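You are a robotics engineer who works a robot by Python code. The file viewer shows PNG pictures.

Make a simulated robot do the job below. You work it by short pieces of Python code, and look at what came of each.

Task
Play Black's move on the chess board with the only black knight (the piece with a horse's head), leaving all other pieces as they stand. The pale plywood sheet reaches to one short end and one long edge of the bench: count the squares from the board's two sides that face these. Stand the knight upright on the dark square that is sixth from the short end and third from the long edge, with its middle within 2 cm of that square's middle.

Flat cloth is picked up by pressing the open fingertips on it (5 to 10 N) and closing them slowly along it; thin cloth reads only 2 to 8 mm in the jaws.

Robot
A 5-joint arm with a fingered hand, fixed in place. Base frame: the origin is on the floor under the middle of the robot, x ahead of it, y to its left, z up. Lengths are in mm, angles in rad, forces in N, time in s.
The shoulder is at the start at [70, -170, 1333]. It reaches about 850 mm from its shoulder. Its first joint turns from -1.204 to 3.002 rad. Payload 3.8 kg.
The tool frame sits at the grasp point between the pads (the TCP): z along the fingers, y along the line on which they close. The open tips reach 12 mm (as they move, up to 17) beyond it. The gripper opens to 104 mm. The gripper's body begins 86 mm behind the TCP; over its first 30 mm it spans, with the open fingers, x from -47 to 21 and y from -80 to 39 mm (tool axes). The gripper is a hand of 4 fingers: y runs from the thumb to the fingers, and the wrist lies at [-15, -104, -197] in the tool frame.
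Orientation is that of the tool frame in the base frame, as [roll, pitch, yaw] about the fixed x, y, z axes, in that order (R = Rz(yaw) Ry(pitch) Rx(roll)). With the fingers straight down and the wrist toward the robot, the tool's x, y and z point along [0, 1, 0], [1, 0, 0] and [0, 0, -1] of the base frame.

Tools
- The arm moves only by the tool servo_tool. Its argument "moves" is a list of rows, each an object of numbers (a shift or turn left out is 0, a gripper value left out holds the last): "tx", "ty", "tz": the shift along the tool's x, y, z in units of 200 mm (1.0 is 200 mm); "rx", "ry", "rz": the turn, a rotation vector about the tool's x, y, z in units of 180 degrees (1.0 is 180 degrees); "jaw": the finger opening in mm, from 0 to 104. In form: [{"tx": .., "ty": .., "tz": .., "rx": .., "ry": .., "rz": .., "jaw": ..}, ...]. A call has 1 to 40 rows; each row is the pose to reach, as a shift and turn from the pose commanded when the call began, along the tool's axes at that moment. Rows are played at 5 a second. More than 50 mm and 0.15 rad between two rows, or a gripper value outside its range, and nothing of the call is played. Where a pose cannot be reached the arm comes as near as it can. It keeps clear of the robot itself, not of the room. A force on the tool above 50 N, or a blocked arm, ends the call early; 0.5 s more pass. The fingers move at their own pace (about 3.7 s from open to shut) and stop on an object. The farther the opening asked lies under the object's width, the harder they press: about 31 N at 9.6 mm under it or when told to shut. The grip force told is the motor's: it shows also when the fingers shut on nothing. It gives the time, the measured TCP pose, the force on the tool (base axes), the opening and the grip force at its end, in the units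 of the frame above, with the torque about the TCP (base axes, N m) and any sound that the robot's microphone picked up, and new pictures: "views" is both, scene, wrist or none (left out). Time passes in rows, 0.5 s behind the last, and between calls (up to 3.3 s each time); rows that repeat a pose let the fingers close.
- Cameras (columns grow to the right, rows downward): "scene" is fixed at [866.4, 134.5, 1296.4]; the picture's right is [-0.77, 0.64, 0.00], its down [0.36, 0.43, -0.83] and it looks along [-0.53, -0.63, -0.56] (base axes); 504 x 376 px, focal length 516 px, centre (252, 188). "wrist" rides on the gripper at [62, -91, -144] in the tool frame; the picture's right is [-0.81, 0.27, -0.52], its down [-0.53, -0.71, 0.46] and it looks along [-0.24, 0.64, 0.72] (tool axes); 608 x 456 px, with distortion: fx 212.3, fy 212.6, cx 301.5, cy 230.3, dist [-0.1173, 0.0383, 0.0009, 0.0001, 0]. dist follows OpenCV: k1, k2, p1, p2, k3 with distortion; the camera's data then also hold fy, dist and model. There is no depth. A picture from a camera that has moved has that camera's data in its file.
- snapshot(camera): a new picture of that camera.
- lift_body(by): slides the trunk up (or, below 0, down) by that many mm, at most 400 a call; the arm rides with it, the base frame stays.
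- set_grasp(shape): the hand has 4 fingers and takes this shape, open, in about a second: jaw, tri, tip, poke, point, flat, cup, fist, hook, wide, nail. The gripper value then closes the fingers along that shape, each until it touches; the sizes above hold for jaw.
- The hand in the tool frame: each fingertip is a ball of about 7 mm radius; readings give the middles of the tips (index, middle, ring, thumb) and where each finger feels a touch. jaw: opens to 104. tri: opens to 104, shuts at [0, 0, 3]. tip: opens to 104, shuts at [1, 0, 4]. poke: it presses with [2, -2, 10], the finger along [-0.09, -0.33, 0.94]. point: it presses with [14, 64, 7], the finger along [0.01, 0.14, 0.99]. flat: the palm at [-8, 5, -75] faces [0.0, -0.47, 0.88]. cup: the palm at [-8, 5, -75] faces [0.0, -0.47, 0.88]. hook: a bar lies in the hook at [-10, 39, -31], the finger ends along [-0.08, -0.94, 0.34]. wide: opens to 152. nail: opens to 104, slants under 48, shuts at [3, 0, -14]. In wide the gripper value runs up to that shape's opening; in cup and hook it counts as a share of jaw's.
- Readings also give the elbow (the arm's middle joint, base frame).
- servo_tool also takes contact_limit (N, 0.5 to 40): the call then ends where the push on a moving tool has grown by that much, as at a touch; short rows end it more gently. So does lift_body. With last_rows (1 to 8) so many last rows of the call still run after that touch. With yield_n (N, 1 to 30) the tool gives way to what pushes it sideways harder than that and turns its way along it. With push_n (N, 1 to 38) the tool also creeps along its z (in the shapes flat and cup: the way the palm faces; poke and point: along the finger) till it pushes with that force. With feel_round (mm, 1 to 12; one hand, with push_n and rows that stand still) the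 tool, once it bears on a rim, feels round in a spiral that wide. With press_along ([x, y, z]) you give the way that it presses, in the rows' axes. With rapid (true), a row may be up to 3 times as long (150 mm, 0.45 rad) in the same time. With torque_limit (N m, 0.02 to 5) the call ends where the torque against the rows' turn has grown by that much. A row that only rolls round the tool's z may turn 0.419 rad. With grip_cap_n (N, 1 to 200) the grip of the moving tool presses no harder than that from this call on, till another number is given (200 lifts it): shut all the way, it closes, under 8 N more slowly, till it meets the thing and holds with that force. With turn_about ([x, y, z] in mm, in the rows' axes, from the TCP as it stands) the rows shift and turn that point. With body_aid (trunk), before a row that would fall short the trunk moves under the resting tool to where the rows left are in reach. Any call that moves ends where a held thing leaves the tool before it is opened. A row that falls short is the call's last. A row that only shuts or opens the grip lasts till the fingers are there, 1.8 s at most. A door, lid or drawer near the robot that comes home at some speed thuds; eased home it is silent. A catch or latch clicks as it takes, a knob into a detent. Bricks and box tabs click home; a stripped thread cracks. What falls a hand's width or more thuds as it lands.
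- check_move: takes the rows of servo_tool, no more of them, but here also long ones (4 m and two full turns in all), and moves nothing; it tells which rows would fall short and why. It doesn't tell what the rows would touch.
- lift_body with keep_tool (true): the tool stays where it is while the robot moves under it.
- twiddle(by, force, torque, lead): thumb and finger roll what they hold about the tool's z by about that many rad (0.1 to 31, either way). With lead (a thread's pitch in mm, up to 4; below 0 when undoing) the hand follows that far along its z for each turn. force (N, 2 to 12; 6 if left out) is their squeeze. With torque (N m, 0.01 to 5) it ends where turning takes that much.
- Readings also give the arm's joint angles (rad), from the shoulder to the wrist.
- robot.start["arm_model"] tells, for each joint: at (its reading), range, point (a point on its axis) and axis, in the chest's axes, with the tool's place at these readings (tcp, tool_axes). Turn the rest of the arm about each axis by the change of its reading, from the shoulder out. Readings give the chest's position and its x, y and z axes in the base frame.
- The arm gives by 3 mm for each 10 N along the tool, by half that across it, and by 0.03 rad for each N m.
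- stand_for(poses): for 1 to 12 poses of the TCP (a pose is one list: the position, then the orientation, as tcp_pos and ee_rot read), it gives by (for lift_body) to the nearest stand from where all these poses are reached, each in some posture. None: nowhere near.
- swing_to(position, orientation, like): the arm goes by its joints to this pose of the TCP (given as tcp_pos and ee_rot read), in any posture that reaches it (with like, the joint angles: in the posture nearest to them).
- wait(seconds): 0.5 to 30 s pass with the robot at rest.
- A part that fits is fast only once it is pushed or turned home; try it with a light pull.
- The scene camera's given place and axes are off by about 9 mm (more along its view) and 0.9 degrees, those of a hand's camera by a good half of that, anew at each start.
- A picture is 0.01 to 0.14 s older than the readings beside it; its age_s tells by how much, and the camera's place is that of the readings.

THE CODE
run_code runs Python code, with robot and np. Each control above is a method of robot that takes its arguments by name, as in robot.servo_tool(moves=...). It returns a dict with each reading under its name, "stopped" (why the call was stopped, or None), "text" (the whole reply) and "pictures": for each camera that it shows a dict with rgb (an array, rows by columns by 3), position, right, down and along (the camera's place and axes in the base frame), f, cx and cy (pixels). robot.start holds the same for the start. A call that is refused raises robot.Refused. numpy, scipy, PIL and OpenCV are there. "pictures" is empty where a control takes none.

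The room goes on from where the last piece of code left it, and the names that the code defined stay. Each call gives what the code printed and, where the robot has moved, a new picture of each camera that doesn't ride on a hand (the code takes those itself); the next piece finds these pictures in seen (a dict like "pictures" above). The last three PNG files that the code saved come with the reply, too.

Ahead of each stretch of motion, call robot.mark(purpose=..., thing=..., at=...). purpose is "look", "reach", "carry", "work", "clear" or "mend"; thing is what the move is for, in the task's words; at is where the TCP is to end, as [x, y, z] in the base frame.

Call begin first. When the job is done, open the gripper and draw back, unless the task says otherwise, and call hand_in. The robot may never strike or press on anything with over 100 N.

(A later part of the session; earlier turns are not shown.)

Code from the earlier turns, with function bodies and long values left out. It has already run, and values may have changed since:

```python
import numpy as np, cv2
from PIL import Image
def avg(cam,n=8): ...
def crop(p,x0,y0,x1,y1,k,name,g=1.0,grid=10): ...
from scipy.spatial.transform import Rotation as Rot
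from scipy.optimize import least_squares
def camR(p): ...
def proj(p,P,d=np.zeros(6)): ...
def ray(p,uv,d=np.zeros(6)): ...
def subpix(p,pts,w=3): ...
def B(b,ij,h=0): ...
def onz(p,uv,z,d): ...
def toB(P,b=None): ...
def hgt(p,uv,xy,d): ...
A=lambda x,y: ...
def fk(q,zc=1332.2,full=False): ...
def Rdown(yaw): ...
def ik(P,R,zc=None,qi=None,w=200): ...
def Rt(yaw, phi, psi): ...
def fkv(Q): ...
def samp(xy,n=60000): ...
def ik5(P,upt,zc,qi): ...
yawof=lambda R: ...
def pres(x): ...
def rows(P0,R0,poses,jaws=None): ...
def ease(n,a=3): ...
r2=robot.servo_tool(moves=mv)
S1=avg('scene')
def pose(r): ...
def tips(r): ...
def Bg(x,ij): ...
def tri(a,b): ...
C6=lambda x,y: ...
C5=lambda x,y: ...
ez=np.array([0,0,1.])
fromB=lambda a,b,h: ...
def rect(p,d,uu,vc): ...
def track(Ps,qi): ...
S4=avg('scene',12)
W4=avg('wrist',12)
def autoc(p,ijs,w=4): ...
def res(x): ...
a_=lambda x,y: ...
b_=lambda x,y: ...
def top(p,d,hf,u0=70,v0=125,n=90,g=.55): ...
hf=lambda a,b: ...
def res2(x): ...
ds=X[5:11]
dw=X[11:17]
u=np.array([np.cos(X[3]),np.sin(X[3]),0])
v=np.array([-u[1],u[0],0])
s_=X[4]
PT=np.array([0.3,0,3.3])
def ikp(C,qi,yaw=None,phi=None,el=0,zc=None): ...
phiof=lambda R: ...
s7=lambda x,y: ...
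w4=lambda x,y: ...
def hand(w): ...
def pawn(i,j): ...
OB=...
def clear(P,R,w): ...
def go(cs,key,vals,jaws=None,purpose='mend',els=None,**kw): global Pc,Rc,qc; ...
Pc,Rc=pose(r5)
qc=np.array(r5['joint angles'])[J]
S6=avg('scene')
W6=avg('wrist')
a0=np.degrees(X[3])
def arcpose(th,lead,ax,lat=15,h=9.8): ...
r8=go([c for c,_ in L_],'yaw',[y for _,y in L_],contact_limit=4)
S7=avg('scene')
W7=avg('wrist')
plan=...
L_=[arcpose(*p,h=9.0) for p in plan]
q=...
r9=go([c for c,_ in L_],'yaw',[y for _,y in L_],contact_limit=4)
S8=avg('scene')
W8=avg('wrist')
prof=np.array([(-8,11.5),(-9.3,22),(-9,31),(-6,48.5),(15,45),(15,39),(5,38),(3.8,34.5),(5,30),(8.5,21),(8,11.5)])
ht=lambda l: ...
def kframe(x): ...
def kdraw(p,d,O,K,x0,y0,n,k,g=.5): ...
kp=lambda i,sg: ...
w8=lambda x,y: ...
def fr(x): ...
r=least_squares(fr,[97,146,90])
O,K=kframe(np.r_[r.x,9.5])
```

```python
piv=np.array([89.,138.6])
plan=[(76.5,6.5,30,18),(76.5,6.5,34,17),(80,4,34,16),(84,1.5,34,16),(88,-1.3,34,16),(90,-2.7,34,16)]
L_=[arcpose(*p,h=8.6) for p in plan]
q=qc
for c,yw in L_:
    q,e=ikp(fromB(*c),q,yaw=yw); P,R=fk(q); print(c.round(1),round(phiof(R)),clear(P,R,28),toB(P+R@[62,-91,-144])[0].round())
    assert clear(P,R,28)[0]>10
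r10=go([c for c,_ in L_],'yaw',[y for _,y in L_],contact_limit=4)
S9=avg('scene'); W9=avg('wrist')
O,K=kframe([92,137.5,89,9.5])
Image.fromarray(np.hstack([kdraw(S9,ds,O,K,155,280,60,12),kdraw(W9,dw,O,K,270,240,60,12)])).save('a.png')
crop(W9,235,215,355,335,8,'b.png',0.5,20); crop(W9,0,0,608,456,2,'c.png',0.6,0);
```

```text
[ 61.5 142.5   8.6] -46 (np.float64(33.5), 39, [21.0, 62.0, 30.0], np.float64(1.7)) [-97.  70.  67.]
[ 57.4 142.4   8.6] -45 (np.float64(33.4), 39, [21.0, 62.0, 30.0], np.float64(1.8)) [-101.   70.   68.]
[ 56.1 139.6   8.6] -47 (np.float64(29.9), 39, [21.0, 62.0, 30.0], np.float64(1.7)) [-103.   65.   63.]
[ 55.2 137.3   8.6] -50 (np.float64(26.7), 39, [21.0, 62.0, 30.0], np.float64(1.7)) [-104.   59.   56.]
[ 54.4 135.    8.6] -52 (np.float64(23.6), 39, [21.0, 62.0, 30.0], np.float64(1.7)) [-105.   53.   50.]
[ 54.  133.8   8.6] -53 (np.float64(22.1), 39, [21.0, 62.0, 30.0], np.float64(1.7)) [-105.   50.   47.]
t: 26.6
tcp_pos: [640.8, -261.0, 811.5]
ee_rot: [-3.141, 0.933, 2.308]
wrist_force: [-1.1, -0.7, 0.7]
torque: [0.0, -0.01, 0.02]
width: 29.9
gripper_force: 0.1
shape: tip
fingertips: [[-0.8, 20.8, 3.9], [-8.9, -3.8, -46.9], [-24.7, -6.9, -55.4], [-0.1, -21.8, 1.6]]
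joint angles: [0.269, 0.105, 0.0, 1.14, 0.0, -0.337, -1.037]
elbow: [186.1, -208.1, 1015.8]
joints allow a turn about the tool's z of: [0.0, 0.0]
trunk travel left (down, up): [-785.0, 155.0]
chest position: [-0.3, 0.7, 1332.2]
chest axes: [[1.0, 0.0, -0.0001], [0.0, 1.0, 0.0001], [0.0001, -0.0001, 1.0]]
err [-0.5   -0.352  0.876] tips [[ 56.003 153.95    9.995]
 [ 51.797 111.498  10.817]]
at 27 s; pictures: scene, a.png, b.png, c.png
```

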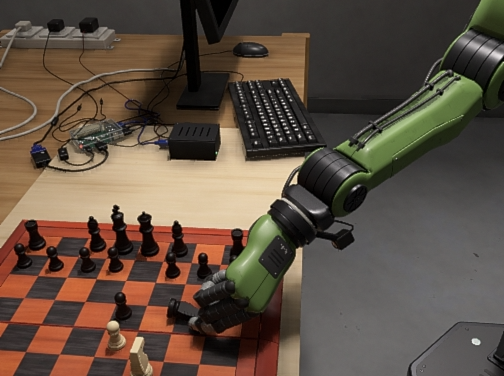

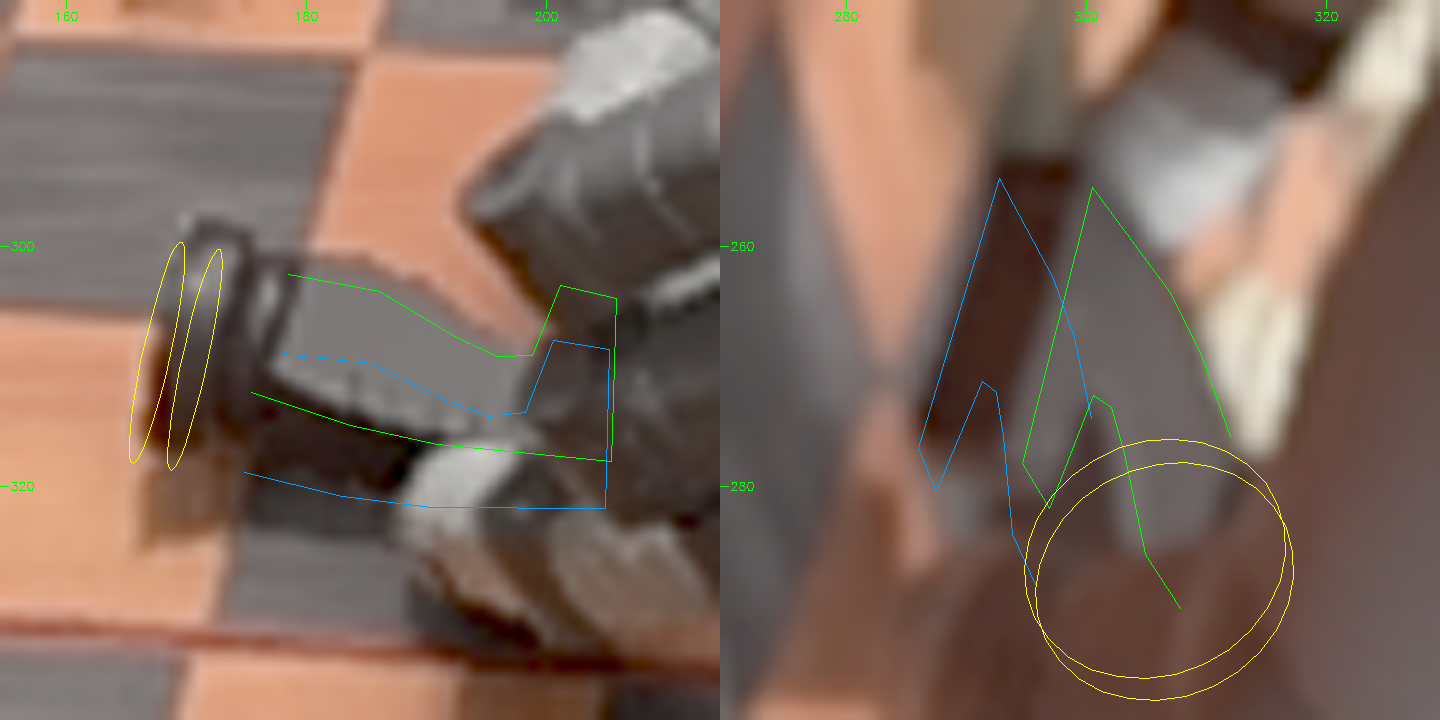

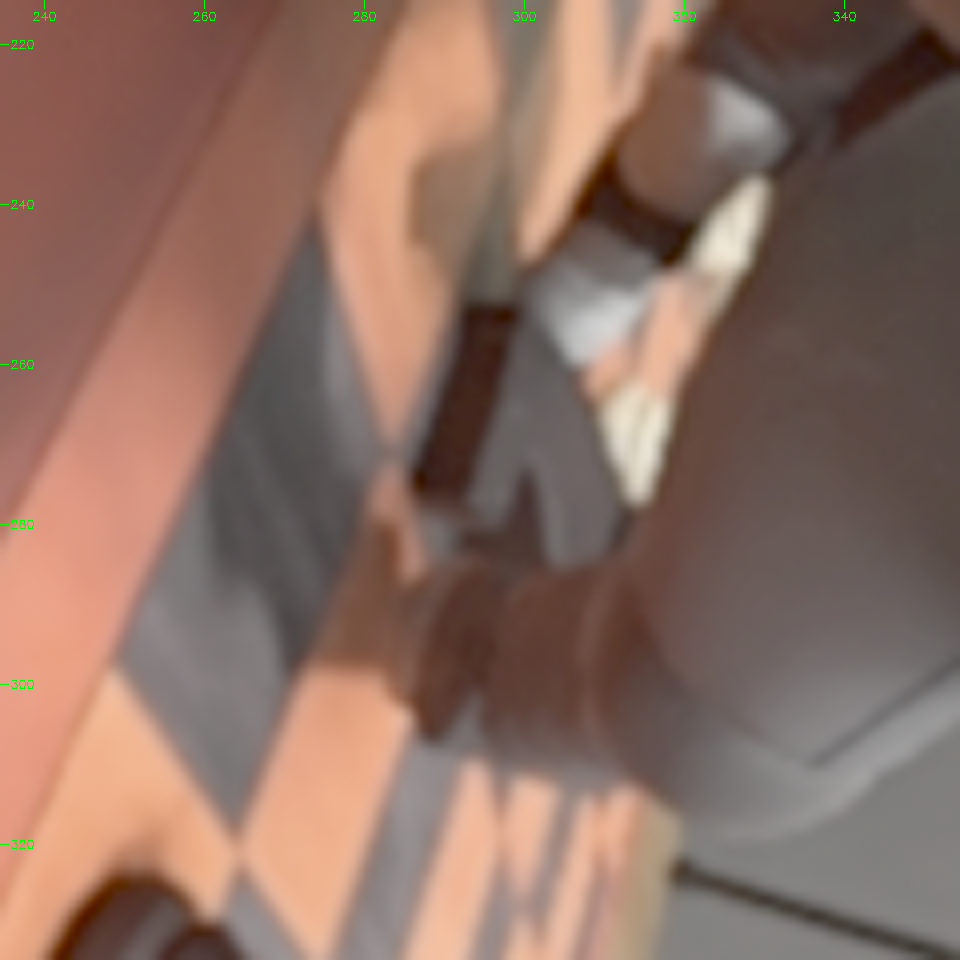

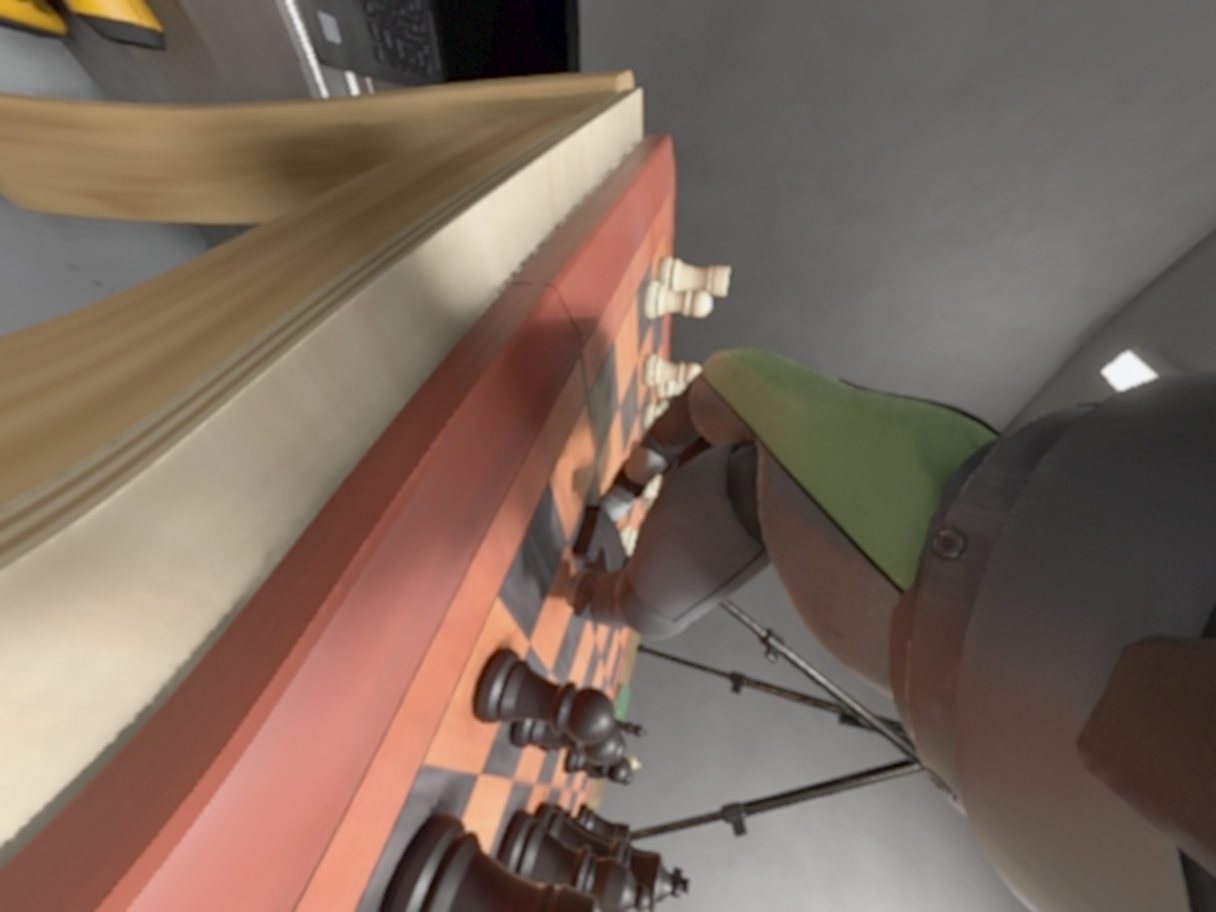

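```python
s12=lambda x,y:(x/12-.5+155,y/12-.5+280)
def fr(x):
    O,K=kframe(np.r_[x,9.5])
    a=proj(W9,np.array([kp(3,1),kp(3,-1),kp(4,1),kp(4,-1),kp(7,1)])@K.T+O,dw)-[w8(520,308),w8(465,305),w8(468,503),w8(412,490),w8(532,468)]
    b=proj(S9,np.array([kp(0,1),kp(10,1),kp(7,1)])@K.T+O,ds)-[s12(270,372),s12(300,256),s12(510,342)]
    return np.r_[a.ravel(),2*b.ravel()]
r=least_squares(fr,[91,135,86]); print(r.x,r.fun); xk=r.x; O,K=kframe(np.r_[xk,9.5])
cp=toB(O+K@[-.2,0,17.5])[0]; print(cp); cp=cp+[0,.5,-.7]
c0=toB(Pc+Rc@PT)[0]; ss=ease(6,1)
cs=c0+ss[:,None]*(cp-c0); cs[:,1]+=np.array([1.5,2.5,2,1.2,.5,0])
r11=go(cs,'phi',phiof(Rc)+ss*(-57-phiof(Rc)),contact_limit=3); print(yawof(Rc)-a0)
S10=avg('scene'); W10=avg('wrist')
Image.fromarray(np.hstack([kdraw(S10,ds,O,K,150,275,60,12),kdraw(W10,dw,O,K,270,240,60,12)])).save('a.png')
crop(W10,235,215,355,335,8,'b.png',0.5,20);
print((tips(r11)-O)@K)
```

```text
[ 90.586 134.545  85.661] [ 0.892  1.635 -0.092  1.302  1.299 -0.222 -0.481  0.24   0.666  0.462 -0.803  0.521  1.671  0.468  0.5    1.362]
[ 73.39  136.05    8.912]
t: 28.3
tcp_pos: [657.3, -272.3, 810.0]
ee_rot: [3.14, 0.99, 2.317]
wrist_force: [0.4, 0.3, -0.1]
torque: [-0.01, 0.0, -0.01]
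width: 29.9
gripper_force: 0.1
shape: tip
fingertips: [[-0.8, 20.8, 3.9], [-8.9, -3.8, -46.9], [-24.7, -6.9, -55.4], [-0.1, -21.8, 1.6]]
joint angles: [0.319, 0.115, 0.0, 1.03, 0.0, -0.236, -1.072]
elbow: [204.1, -207.9, 1021.1]
joints allow a turn about the tool's z of: [0.0, 0.0]
trunk travel left (down, up): [-785.0, 155.0]
chest position: [-0.4, 0.7, 1332.2]
chest axes: [[1.0, 0.0, 0.0], [0.0, 1.0, 0.0001], [0.0, -0.0001, 1.0]]
err [ 0.526  0.09  -0.079] tips [[ 75.516 157.733   8.729]
 [ 71.726 115.239   9.368]]
88.10342109370848
[[-21.981  -0.26   17.058]
 [ 20.678   0.464  17.508]]
at 28 s; pictures: scene, a.png, b.png
```

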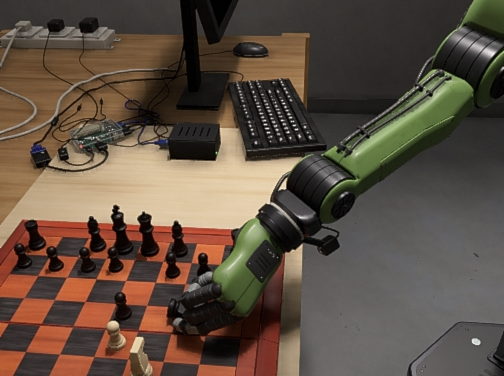

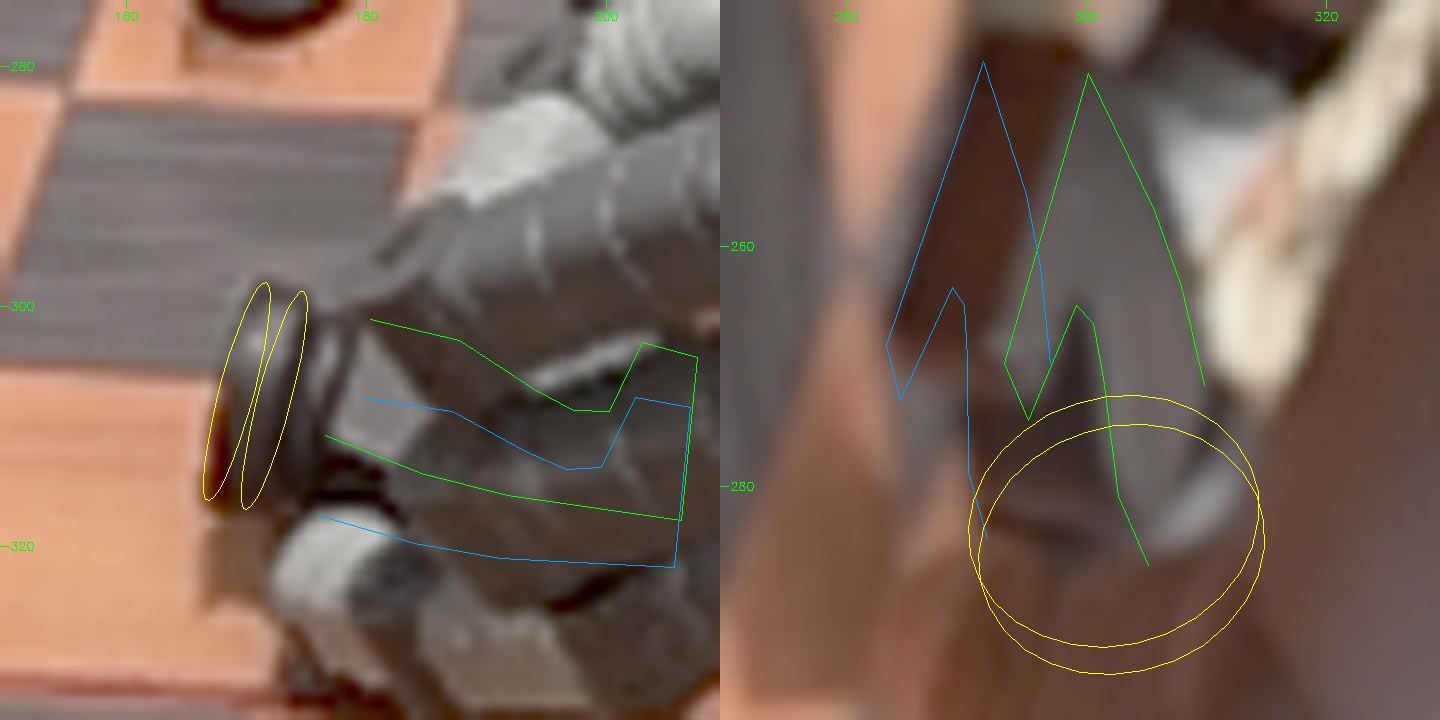

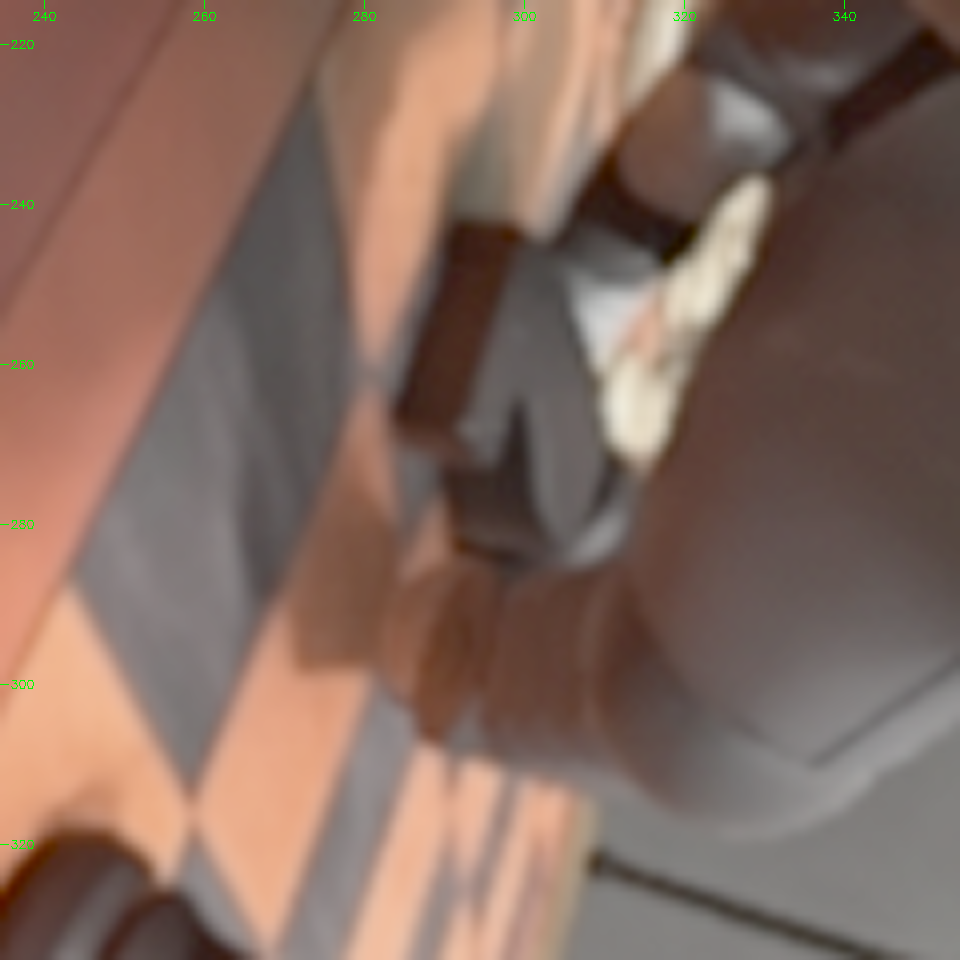

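```python
robot.mark(purpose='mend',thing='the black knight',at=Pc.round(1).tolist())
r12=robot.servo_tool(moves=[{'jaw':11}],grip_cap_n=4.5); print(r12['text'])
S11=avg('scene'); W11=avg('wrist')
Image.fromarray(np.hstack([kdraw(S11,ds,O,K,150,275,60,12),kdraw(W11,dw,O,K,270,235,60,12)])).save('a.png')
crop(W11,235,215,355,335,8,'b.png',0.5,20);
print((tips(r12)-O)@K)
```

```text
t: 29.8
tcp_pos: [657.1, -272.0, 809.8]
ee_rot: [3.14, 0.99, 2.317]
wrist_force: [-0.3, 0.6, -0.3]
mean force: [0.1, -0.16, 0.07]
torque: [0.0, -0.01, 0.02]
width: 14.9
gripper_force: 4.7
shape: tip
fingertips: [[0.8, 11.4, 4.1], [-8.0, -2.9, -52.2], [-24.7, -7.3, -60.2], [0.1, -17.0, 2.8]]
touch: [[0.8, 7.8, 4.2], -, -, [-0.2, -11.2, 2.8]]
joint angles: [0.319, 0.115, 0.0, 1.03, 0.0, -0.236, -1.072]
elbow: [204.1, -207.9, 1021.1]
joints allow a turn about the tool's z of: [0.0, 0.0]
trunk travel left (down, up): [-785.0, 155.0]
chest position: [-0.4, 0.7, 1332.2]
chest axes: [[1.0, 0.0, 0.0], [0.0, 1.0, 0.0001], [0.0, -0.0001, 1.0]]
[[-12.604  -1.78   18.005]
 [ 15.802  -0.599  17.343]]
at 30 s; pictures: scene, a.png, b.png
```

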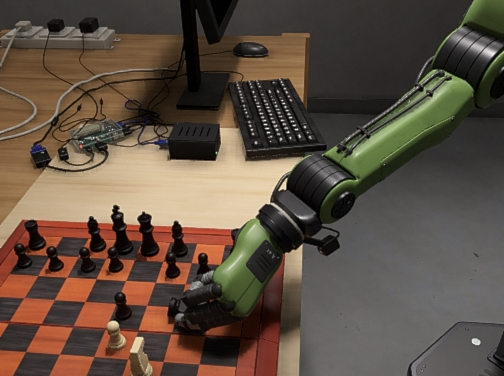

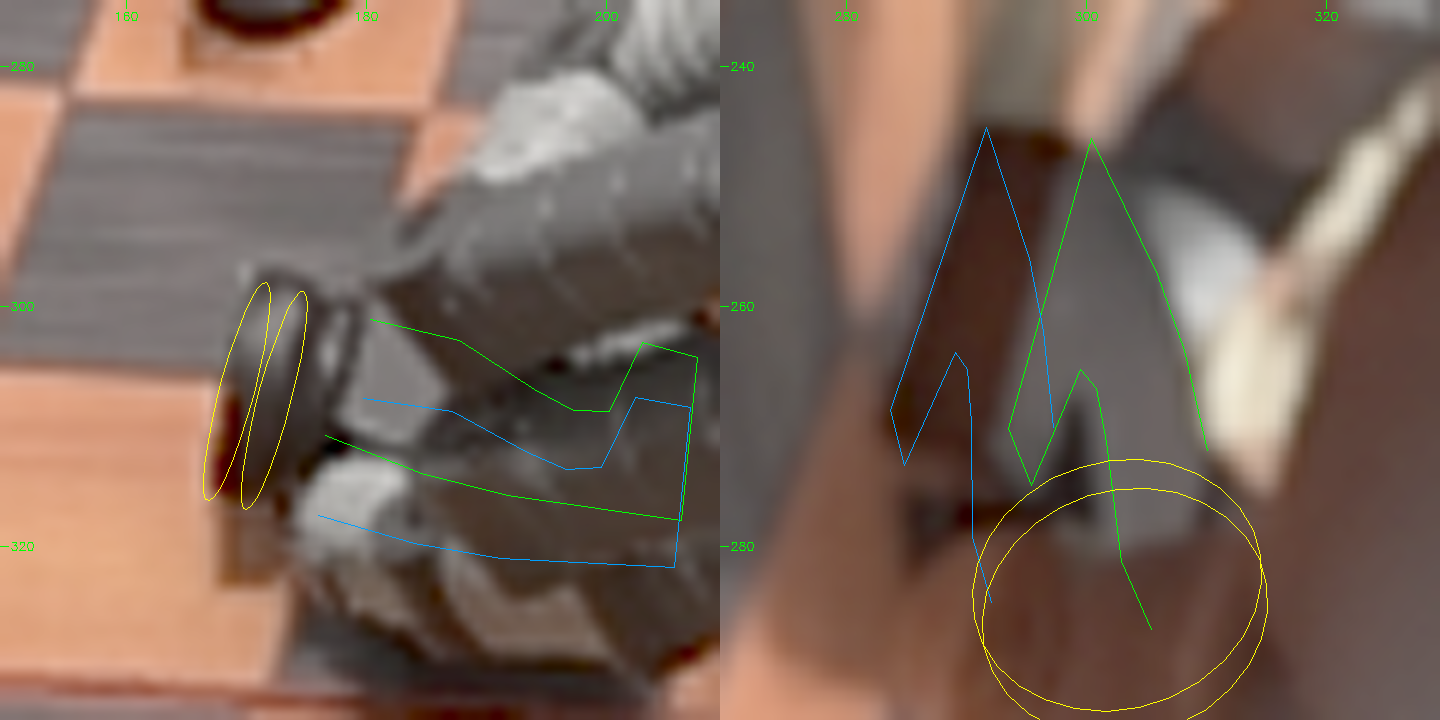

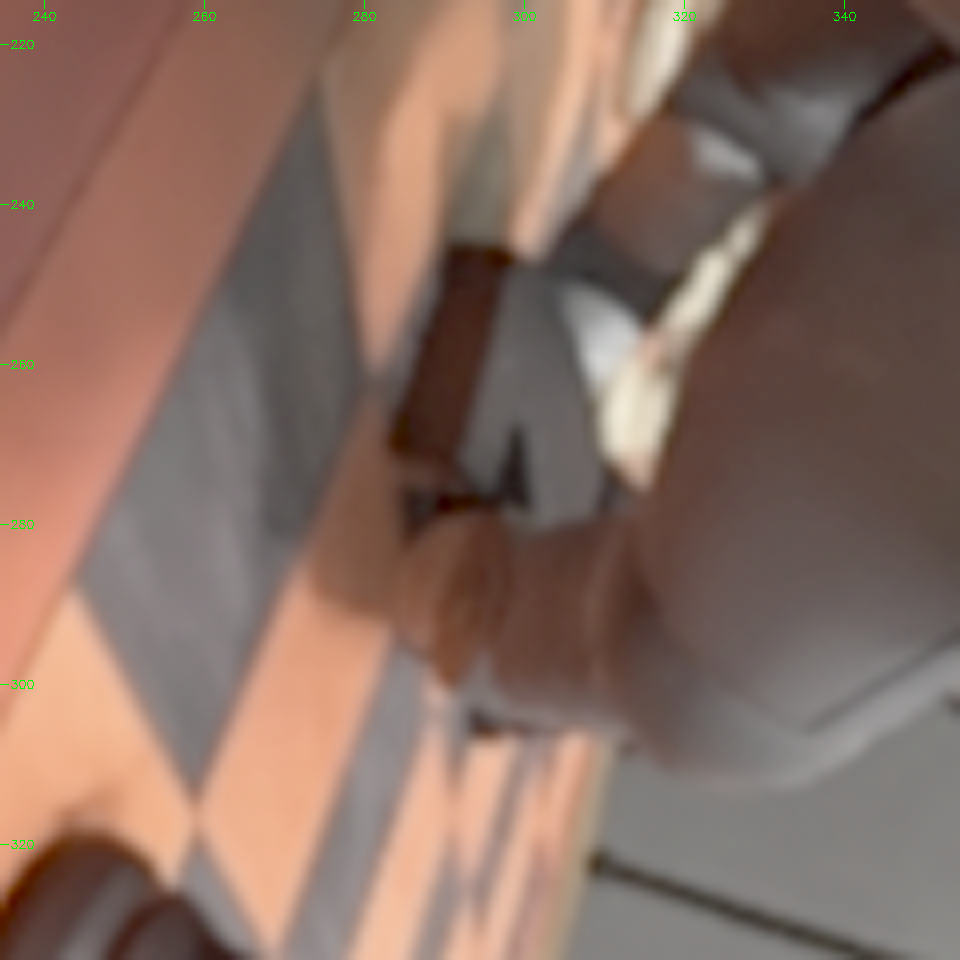

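```python
P12,R12=pose(r12)
O12=O+K@[1.8,0,0.8]; Kt=R12.T@K; Ot=R12.T@(O12-P12); print(Kt,Ot)
c0=toB(Pc+Rc@PT)[0]; ss=np.r_[0,ease(19,2)]
phis=-57+ss*(20+57); be=np.radians(phis+47.5)
hs=np.maximum(17.5*np.sin(be)+10.3*np.cos(be),8.3)+4
ce=np.array([93,119])
cs=np.c_[c0[:2]+(ss**1.5)[:,None]*(ce-c0[:2]),hs]
q=qc;Rp=Rc
for c,ph in zip(cs,phis):
    q,e=ikp(fromB(*c),q,phi=ph); P,R=fk(q); cl=clear(P,R,16); st=Rot.from_matrix(Rp.T@R).magnitude(); Rp=R
    print(c.round(1),round(ph),round(yawof(R)),cl[0],cl[3],round(st,3)); assert cl[0]>6
r13=go(cs,'phi',phis)
S12=avg('scene'); W12=avg('wrist'); P,R=pose(r13); O=P+R@Ot; K=R@Kt
Image.fromarray(np.hstack([kdraw(S12,ds,O,K,135,255,70,11),kdraw(W12,dw,O,K,262,230,70,11)])).save('a.png')
crop(S12,120,220,220,330,9,'b.png',0.5);
```

```text
[[ 0.022 -0.734  0.679]
 [-0.999  0.008  0.04 ]
 [-0.035 -0.679 -0.733]] [-11.872  -3.67   15.009]
[ 73.4 136.6  12.3] -57 43 30.5 5.4 0.0
[ 73.4 136.5  12.3] -55 42 31.2 5.4 0.029
[ 73.7 136.3  12.7] -52 41 32.6 5.9 0.059
[ 74.2 135.8  14.2] -48 38 35.0 7.3 0.092
[ 74.8 135.2  15.5] -43 35 36.7 8.7 0.096
[ 75.6 134.5  16.8] -39 31 37.1 10.0 0.1
[ 76.5 133.8  18. ] -34 27 37.6 11.2 0.106
[ 77.5 132.9  19.1] -30 23 37.9 12.3 0.112
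[ 78.6 131.9  20.1] -25 18 36.7 13.4 0.119
[ 79.7 130.9  21.1] -21 12 36.5 14.3 0.126
[ 80.9 129.8  21.9] -16 6 37.9 15.1 0.133
[ 82.2 128.6  22.6] -12 -1 33.9 15.8 0.14
[ 83.6 127.4  23.2] -7 -8 28.9 16.4 0.144
[ 85.  126.1  23.6] -3 -15 24.4 16.9 0.146
[ 86.5 124.8  24. ] 2 -22 21.3 17.2 0.144
[ 88.  123.4  24.2] 6 -28 20.0 17.4 0.14
[ 89.6 122.   24.3] 11 -34 20.5 17.4 0.132
[ 91.3 120.5  24.3] 15 -40 22.3 17.4 0.123
[ 92.4 119.5  24.2] 18 -43 21.6 17.2 0.077
[ 93.  119.   24.1] 20 -44 19.7 17.2 0.037
t: 34.2
tcp_pos: [658.9, -300.5, 828.2]
ee_rot: [-3.137, -0.348, 0.794]
wrist_force: [-0.8, 0.3, 0.0]
torque: [-0.02, -0.02, -0.02]
width: 14.0
gripper_force: 4.3
shape: tip
fingertips: [[0.8, 11.4, 4.1], [-8.1, -3.6, -56.1], [-24.9, -5.3, -63.2], [1.1, -16.6, 2.9]]
touch: [[0.6, 8.0, 4.1], -, -, [0.5, -11.1, 3.1]]
joint angles: [0.478, 0.23, 0.0, 1.025, 0.0, -0.822, 0.859]
elbow: [248.8, -246.9, 1054.8]
joints allow a turn about the tool's z of: [0.0, 0.0]
trunk travel left (down, up): [-785.0, 155.0]
chest position: [-0.3, 0.6, 1332.2]
chest axes: [[1.0, 0.0, 0.0], [0.0, 1.0, 0.0002], [0.0, -0.0002, 1.0]]
err [-0.04   1.088  1.274] tips [[103.578 120.628  24.751]
 [ 75.587 120.132  26.102]]
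at 34 s; pictures: scene, a.png, b.png
```

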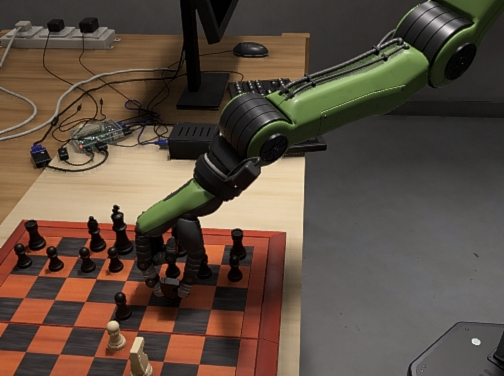

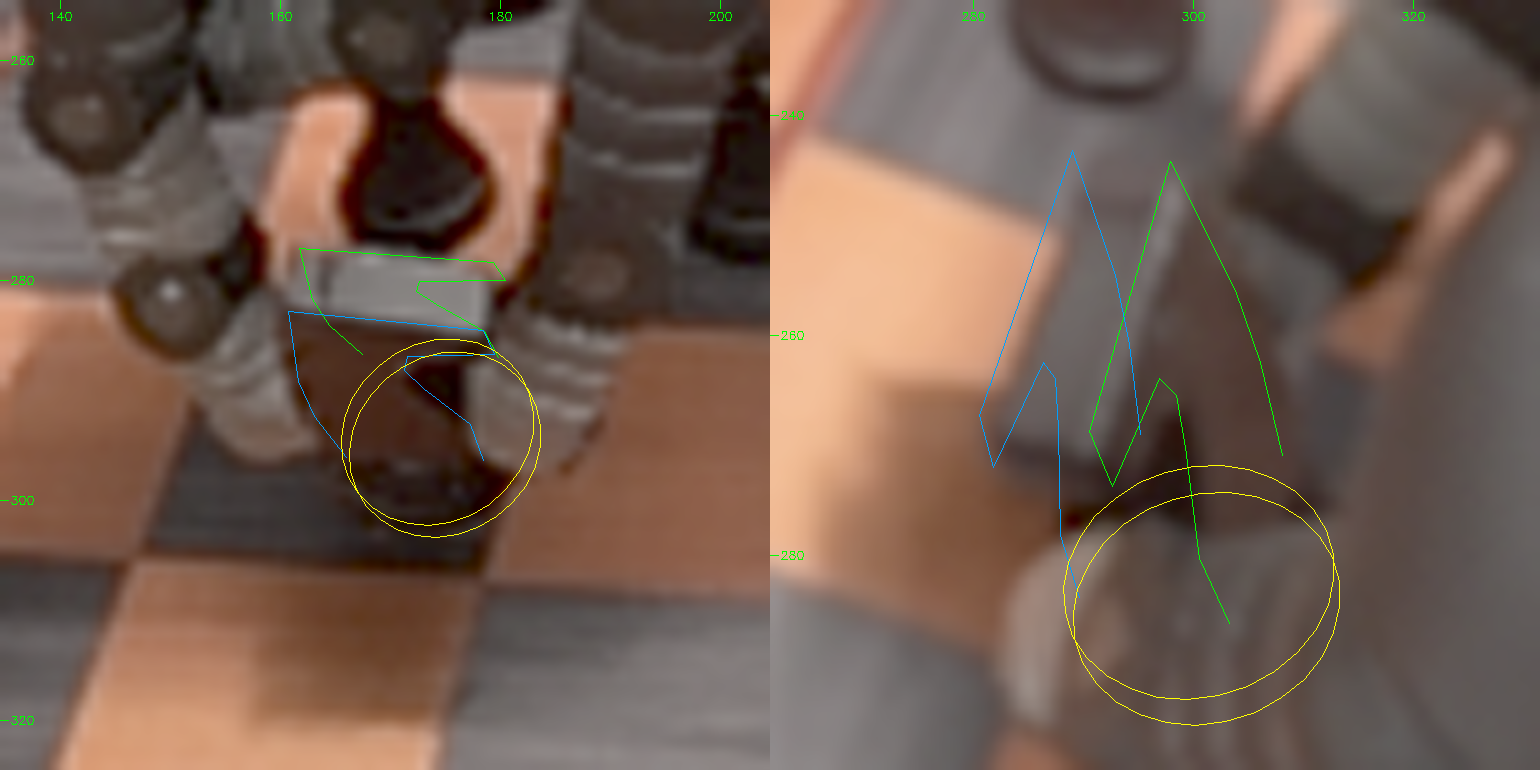

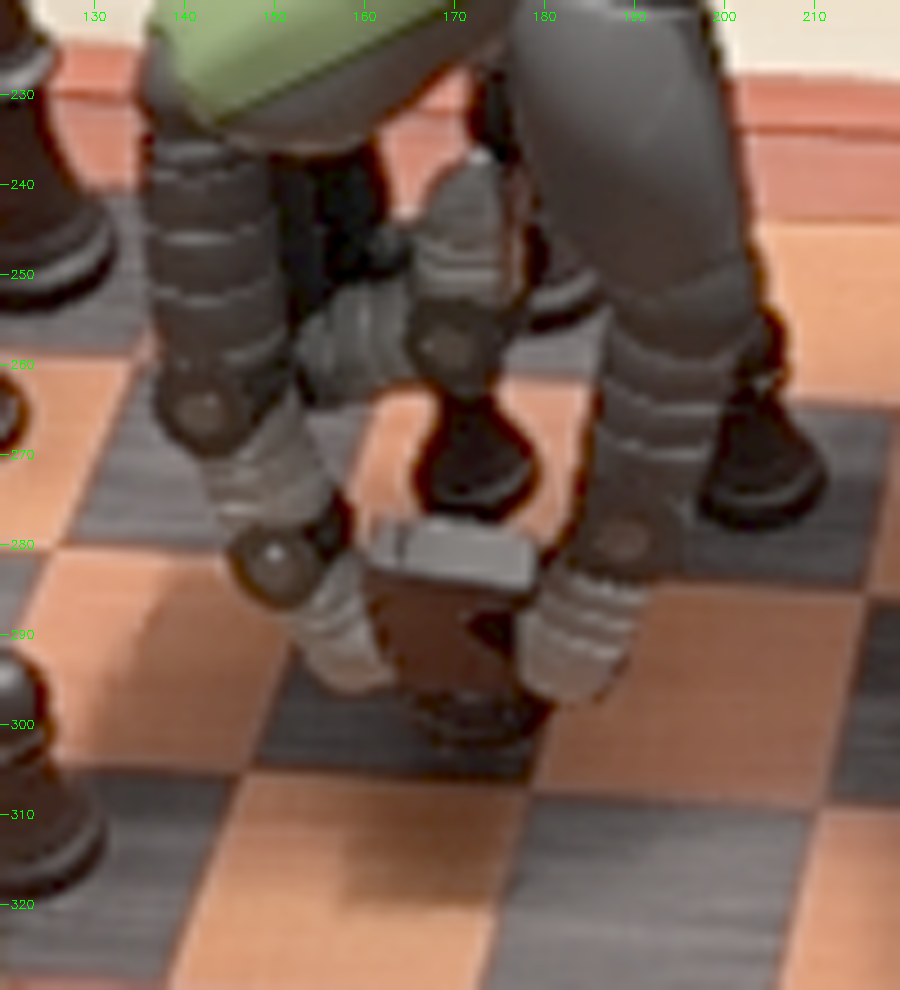

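```python
P13,R13=pose(r13)
def onx(p,uv,x,P,R):
    c,v_=ray(p,uv,ds); c=R.T@(c-P); v_=R.T@v_; return c+v_*(x-c[0])/v_[0]
for n,uv in [('dip',(170.5,257.5)),('dip bottom',(171,263.5)),('pip bottom',(157,264.8))]:
    print(n,onx(S12,uv,-8.5,P13,R13))
cf=np.array([(-9,17,-39,8.5),(-8.5,-2,-41,7),(-25,14,-44,8.5),(-25,-5,-48,7),(-35,27,-85,10),(-12,32,-82,10)])
ims=[]
for p,r_,x0,y0 in [(S11,r12,160,260),(S7,r8,120,260),(S12,r13,130,220)]:
    P,R=pose(r_); im=crop(p,x0,y0,x0+80,y0+80,7,'t.jpg',.5,20)
    for c in cf:
        Q=P+R@c[:3]; m=(proj(p,Q,ds)[0]-[x0,y0]+.5)*7; cv2.circle(im,tuple(m.round().astype(int).tolist()),int(c[3]*516/((Q-p['position'])@p['along'])*7),(0,255,0),1)
    ims.append(im)
Image.fromarray(np.hstack(ims)).save('a.png')
s11=lambda x,y:(x/11-.5+135,y/11-.5+255); w11=lambda x,y:((x-770)/11-.5+262,y/11-.5+230)
pin=np.array([0,-1,17.5])
def kk(x):
    K2=Rot.from_rotvec(x[3:]).as_matrix()@K; return O+K@pin+x[:3]-K2@pin,K2
def fr(x):
    O2,K2=kk(x); pp=np.array([kp(3,1),kp(3,-1),kp(4,1),kp(4,-1)])@K2.T+O2
    return np.r_[(proj(S12,pp,ds)-[s11(305,250),s11(295,312),s11(492,270),s11(482,335)]).ravel(),(proj(W12,pp,dw)-[w11(1185,170),w11(1085,160),w11(1095,455),w11(995,432)]).ravel(),x[:3]/1.,x[3:]/.1]
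r=least_squares(fr,np.zeros(6)); O2,K2=kk(r.x); print(r.x,K2[:,2]@np.c_[u,v,ez],toB(O2))
Kt=R13.T@K2; Ot=R13.T@(O2-P13)
def place(ph,dv=0,gap=0):
    c=np.array([103,108,20.])
    for _ in range(3):
        q,e=ikp(fromB(*c),qc,phi=ph); P,R=fk(q); a=R@Kt[:,2]; o=P+R@Ot
        dn=-ez+a*a[2]; dn/=np.linalg.norm(dn); rim=o+11*dn; hd=dn*[1,1,0]; hd/=np.linalg.norm(hd)
        c=c+np.array([2.5*s_,2.5*s_+dv,gap])-toB(rim-11*hd)[0]
    return c,P,R,np.degrees(np.arccos(a[2]))
for ph in (24,28,32,36,40):
    c,P,R,t=place(ph); H=np.vstack([np.linspace(cf[i],cf[j],8) for i,j in [(0,1),(2,3),(2,4)]]); w_=toB(H[:,:3]@R.T+P)
    D=np.linalg.norm(w_[:,None]-OB[None,:,:3],axis=2)-H[:,3:]-OB[None,:,3]
    print(ph,c,round(yawof(R)),round(t,1),D.min().round(1),D[:,-2:].min(0),clear(P,R,28))
```

```text
dip [ -8.5    -0.541 -37.328]
dip bottom [ -8.5    -0.901 -29.305]
pip bottom [ -8.5    17.045 -26.769]
[-0.011 -0.588 -0.947 -0.004 -0.032 -0.005] [0.018 0.37  0.929] [[ 89.323 112.128   9.132]]
24 [106.27  109.551  20.099] -49 17.7 11.4 [25.651 14.693] (np.float64(9.2), 71, [103.0, 62.0, 30.0], np.float64(13.1))
28 [106.425 107.992  19.768] -52 13.7 7.1 [17.703  9.897] (np.float64(5.2), 71, [103.0, 62.0, 30.0], np.float64(12.7))
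32 [106.405 106.496  19.341] -54 9.7 3.3 [9.979 7.555] (np.float64(1.8), 71, [103.0, 62.0, 30.0], np.float64(12.3))
36 [106.258 105.073  18.824] -56 5.8 0.2 [2.308 7.808] (np.float64(-0.8), 70, [103.0, 62.0, 30.0], np.float64(11.7))
40 [106.025 103.726  18.249] -58 2.0 -4.7 [-4.709 10.237] (np.float64(-2.1), 70, [103.0, 62.0, 30.0], np.float64(11.1))
at 34 s; pictures: a.png
```

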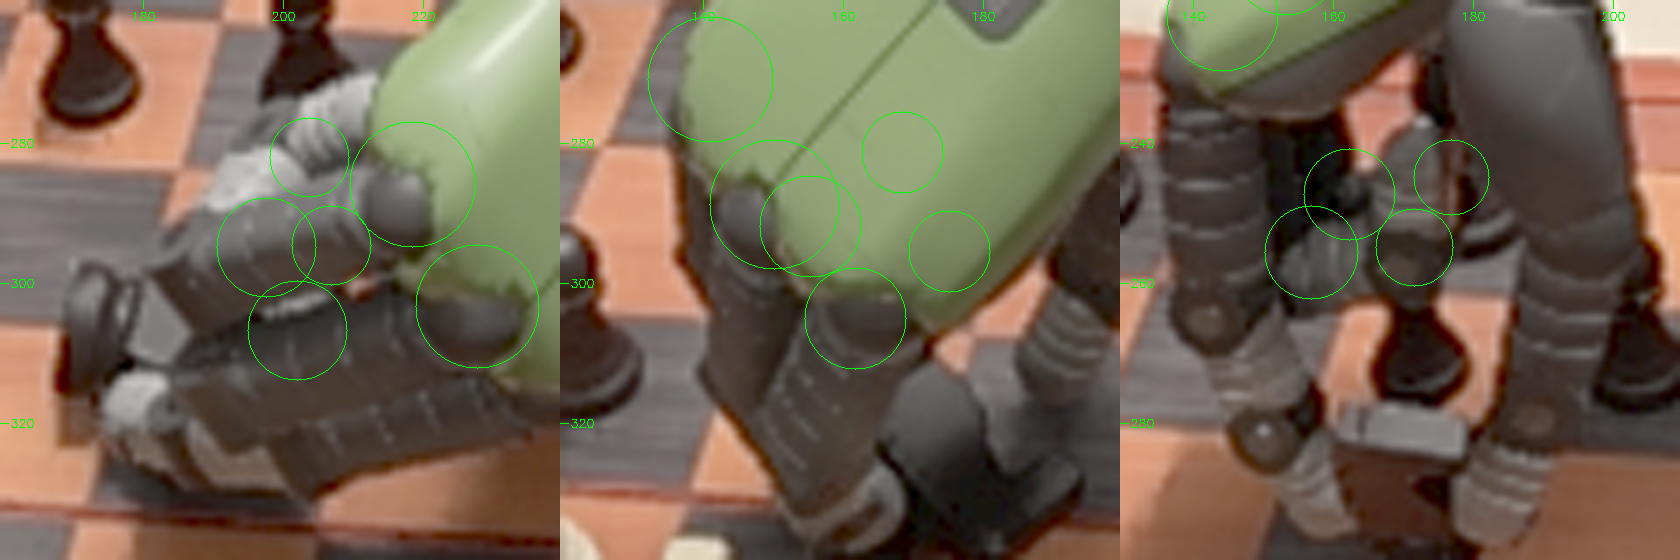

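```python
def tray(p,r_,uv):
    P,R=pose(r_); c,v_=ray(p,uv,ds); return R.T@(c-P),R.T@v_
def tri2(*a):
    M=np.zeros((3,3));y=np.zeros(3)
    for c,v_ in a:
        Pm=np.eye(3)-np.outer(v_,v_);M+=Pm;y+=Pm@c
    x=np.linalg.solve(M,y); return x,[round(np.linalg.norm(np.cross(x-c,v_)),1) for c,v_ in a]
print('mid corner',tri2(tray(S10,r11,(182,316)),tray(S7,r8,(139.5,312.5))))
print('ring corner',tri2(tray(S10,r11,(179.3,300.5)),tray(S7,r8,(137,295.5))))
for p,r_ in [(S11,r12),(S7,r8),(S12,r13),(S1,r2),(S8,r9)]: print(tray(p,r_,(180,290))[1])
crop(S11,160,255,250,345,11,'a.png',.45); crop(S9,170,255,260,345,11,'b.png',.45)
Image.fromarray(np.hstack([crop(S12,140,225,190,275,14,'t.jpg',.35),crop(S4,125,200,175,250,14,'t.jpg',.35)])).save('c.png')
```

```text
mid corner (array([-22.83 ,  37.524, -26.637]), [np.float64(0.2), np.float64(0.2)])
ring corner (array([-38.965,  29.474, -33.389]), [np.float64(0.9), np.float64(0.9)])
[ 0.459 -0.666  0.588]
[-0.399 -0.393  0.828]
[-0.876  0.21   0.433]
[-0.787  0.259  0.559]
[ 0.305 -0.64   0.705]
at 34 s; pictures: a.png, b.png, c.png
```

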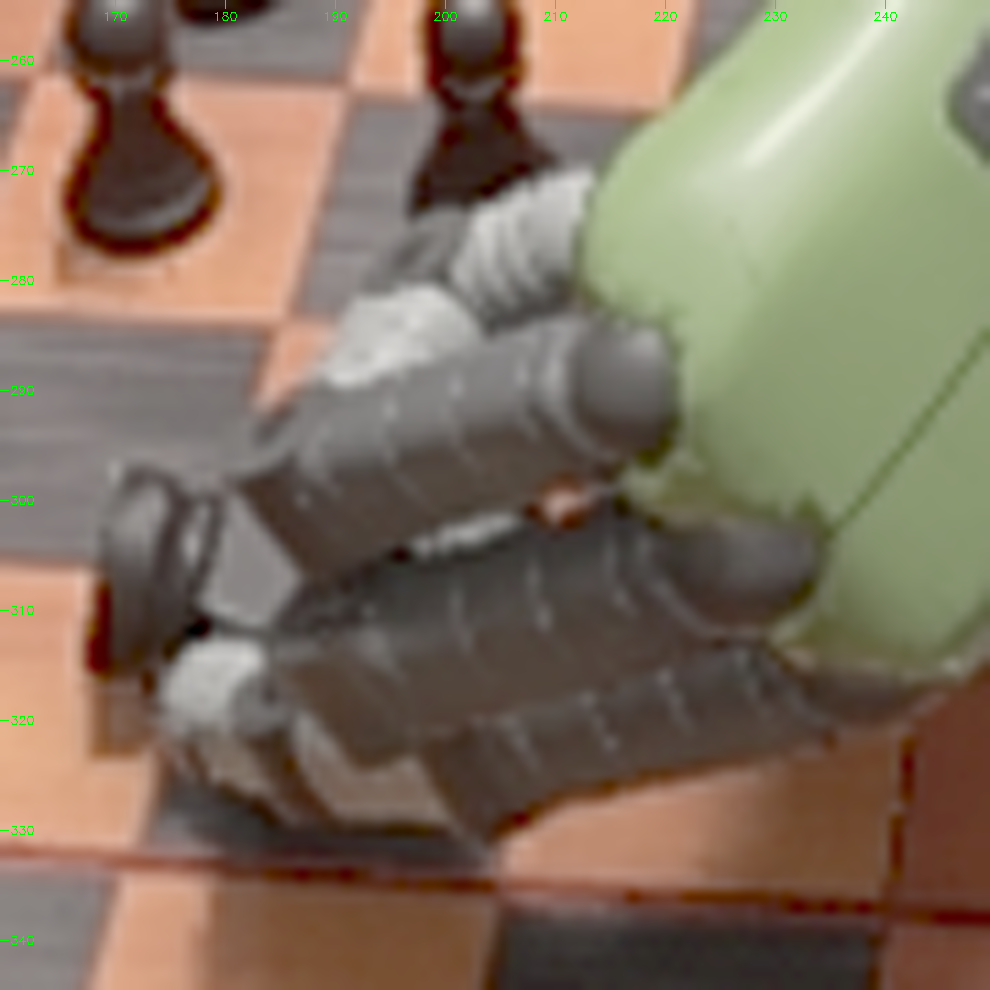

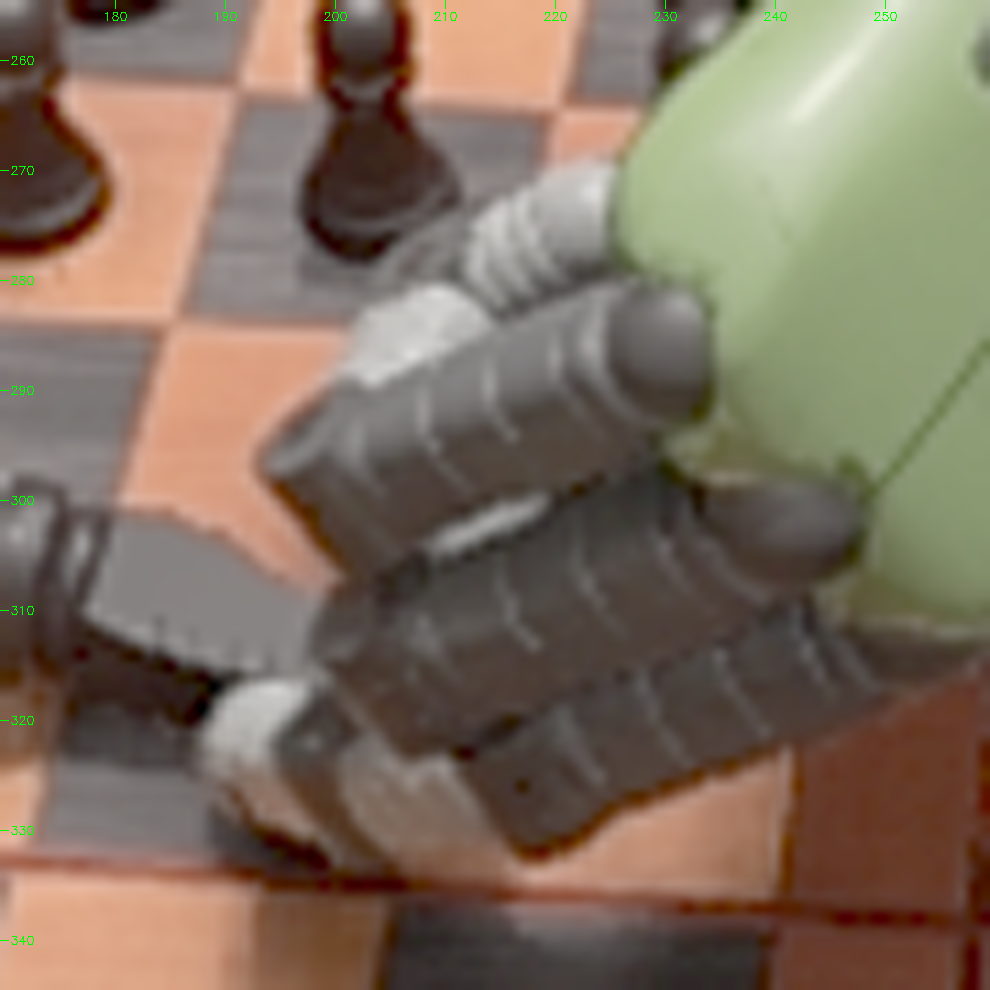

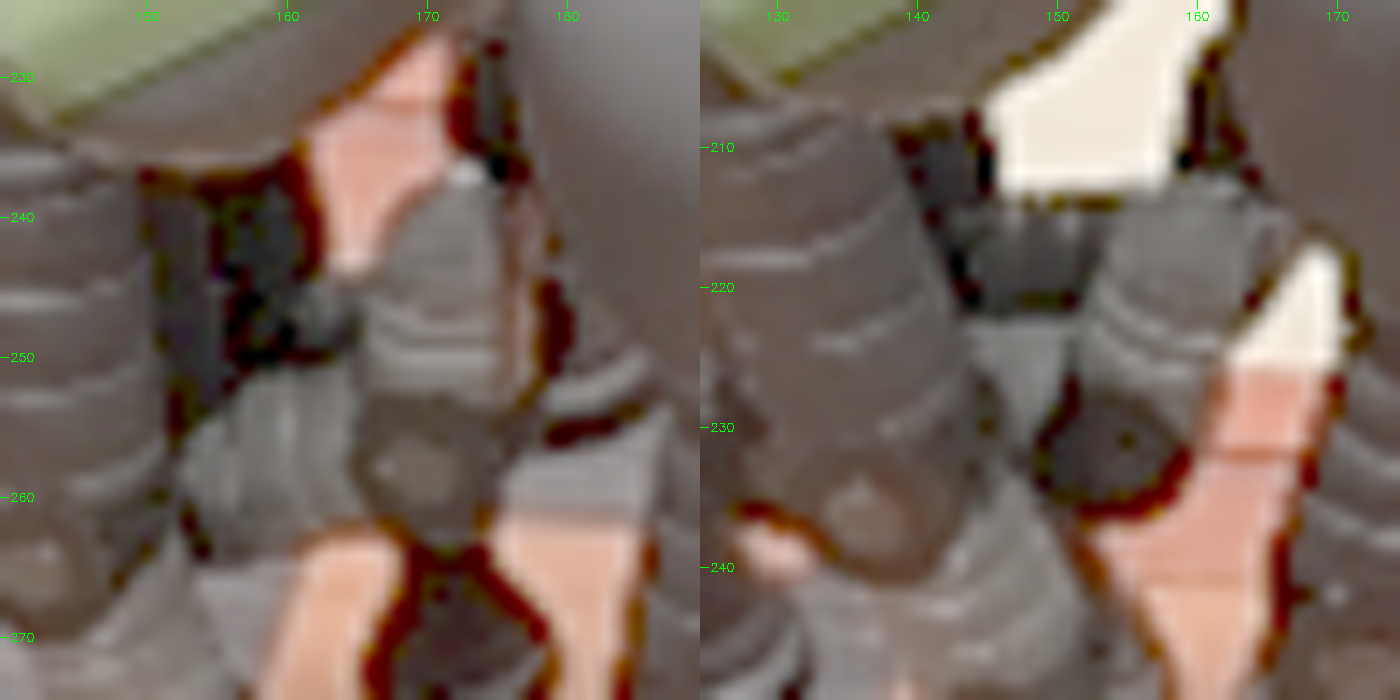

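```python
c,P,R,t=place(20,dv=1.0,gap=-.3); print(c,t,yawof(R),(fromB(2.5*s_,1.5*s_,30.3)-P)@R)
c0=toB(Pc+Rc@PT)[0]; ss=ease(7,1); sx=np.minimum(ss/.7,1); sz=np.clip((ss-.35)/.65,0,1)
cs=np.c_[c0[:2]+sx[:,None]*(c-c0)[:2],c0[2]+sz*(c-c0)[2]]
r14=go(cs,'phi',[20]*7,purpose='carry',contact_limit=3)
S13=avg('scene'); W13=avg('wrist'); P,R=pose(r14); O=P+R@Ot; K=R@Kt; print(toB(O))
Image.fromarray(np.hstack([kdraw(S13,ds,O,K,130,250,70,11),kdraw(W13,dw,O,K,262,230,70,11)])).save('a.png')
crop(S13,115,215,215,325,9,'b.png',0.5);
```

```text
[105.868 112.161  20.034] 21.680813040825182 -45.6709506458256 [-43.615  -2.572 -23.609]
t: 35.8
tcp_pos: [661.8, -315.4, 822.8]
ee_rot: [-3.141, -0.346, 0.777]
wrist_force: [0.4, -0.3, 1.3]
torque: [0.01, 0.0, 0.0]
width: 13.8
gripper_force: 4.3
shape: tip
fingertips: [[0.2, 12.5, 4.5], [-7.4, -3.0, -55.3], [-25.0, -5.9, -63.6], [-0.5, -15.8, 4.0]]
touch: [[0.3, 8.0, 3.8], -, -, [-0.1, -10.8, 3.1]]
joint angles: [0.508, 0.246, 0.0, 0.955, 0.0, -0.782, 0.867]
elbow: [254.4, -251.5, 1059.3]
joints allow a turn about the tool's z of: [0.0, 0.0]
trunk travel left (down, up): [-785.0, 155.0]
chest position: [-0.4, 0.8, 1332.3]
chest axes: [[1.0, 0.0, 0.0], [0.0, 1.0, 0.0001], [0.0, -0.0001, 1.0]]
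err [-1.337  0.111 -0.051] tips [[117.341 111.531  18.809]
 [ 89.037 110.849  19.058]]
[[101.894 103.696   3.733]]
at 36 s; pictures: scene, a.png, b.png
```

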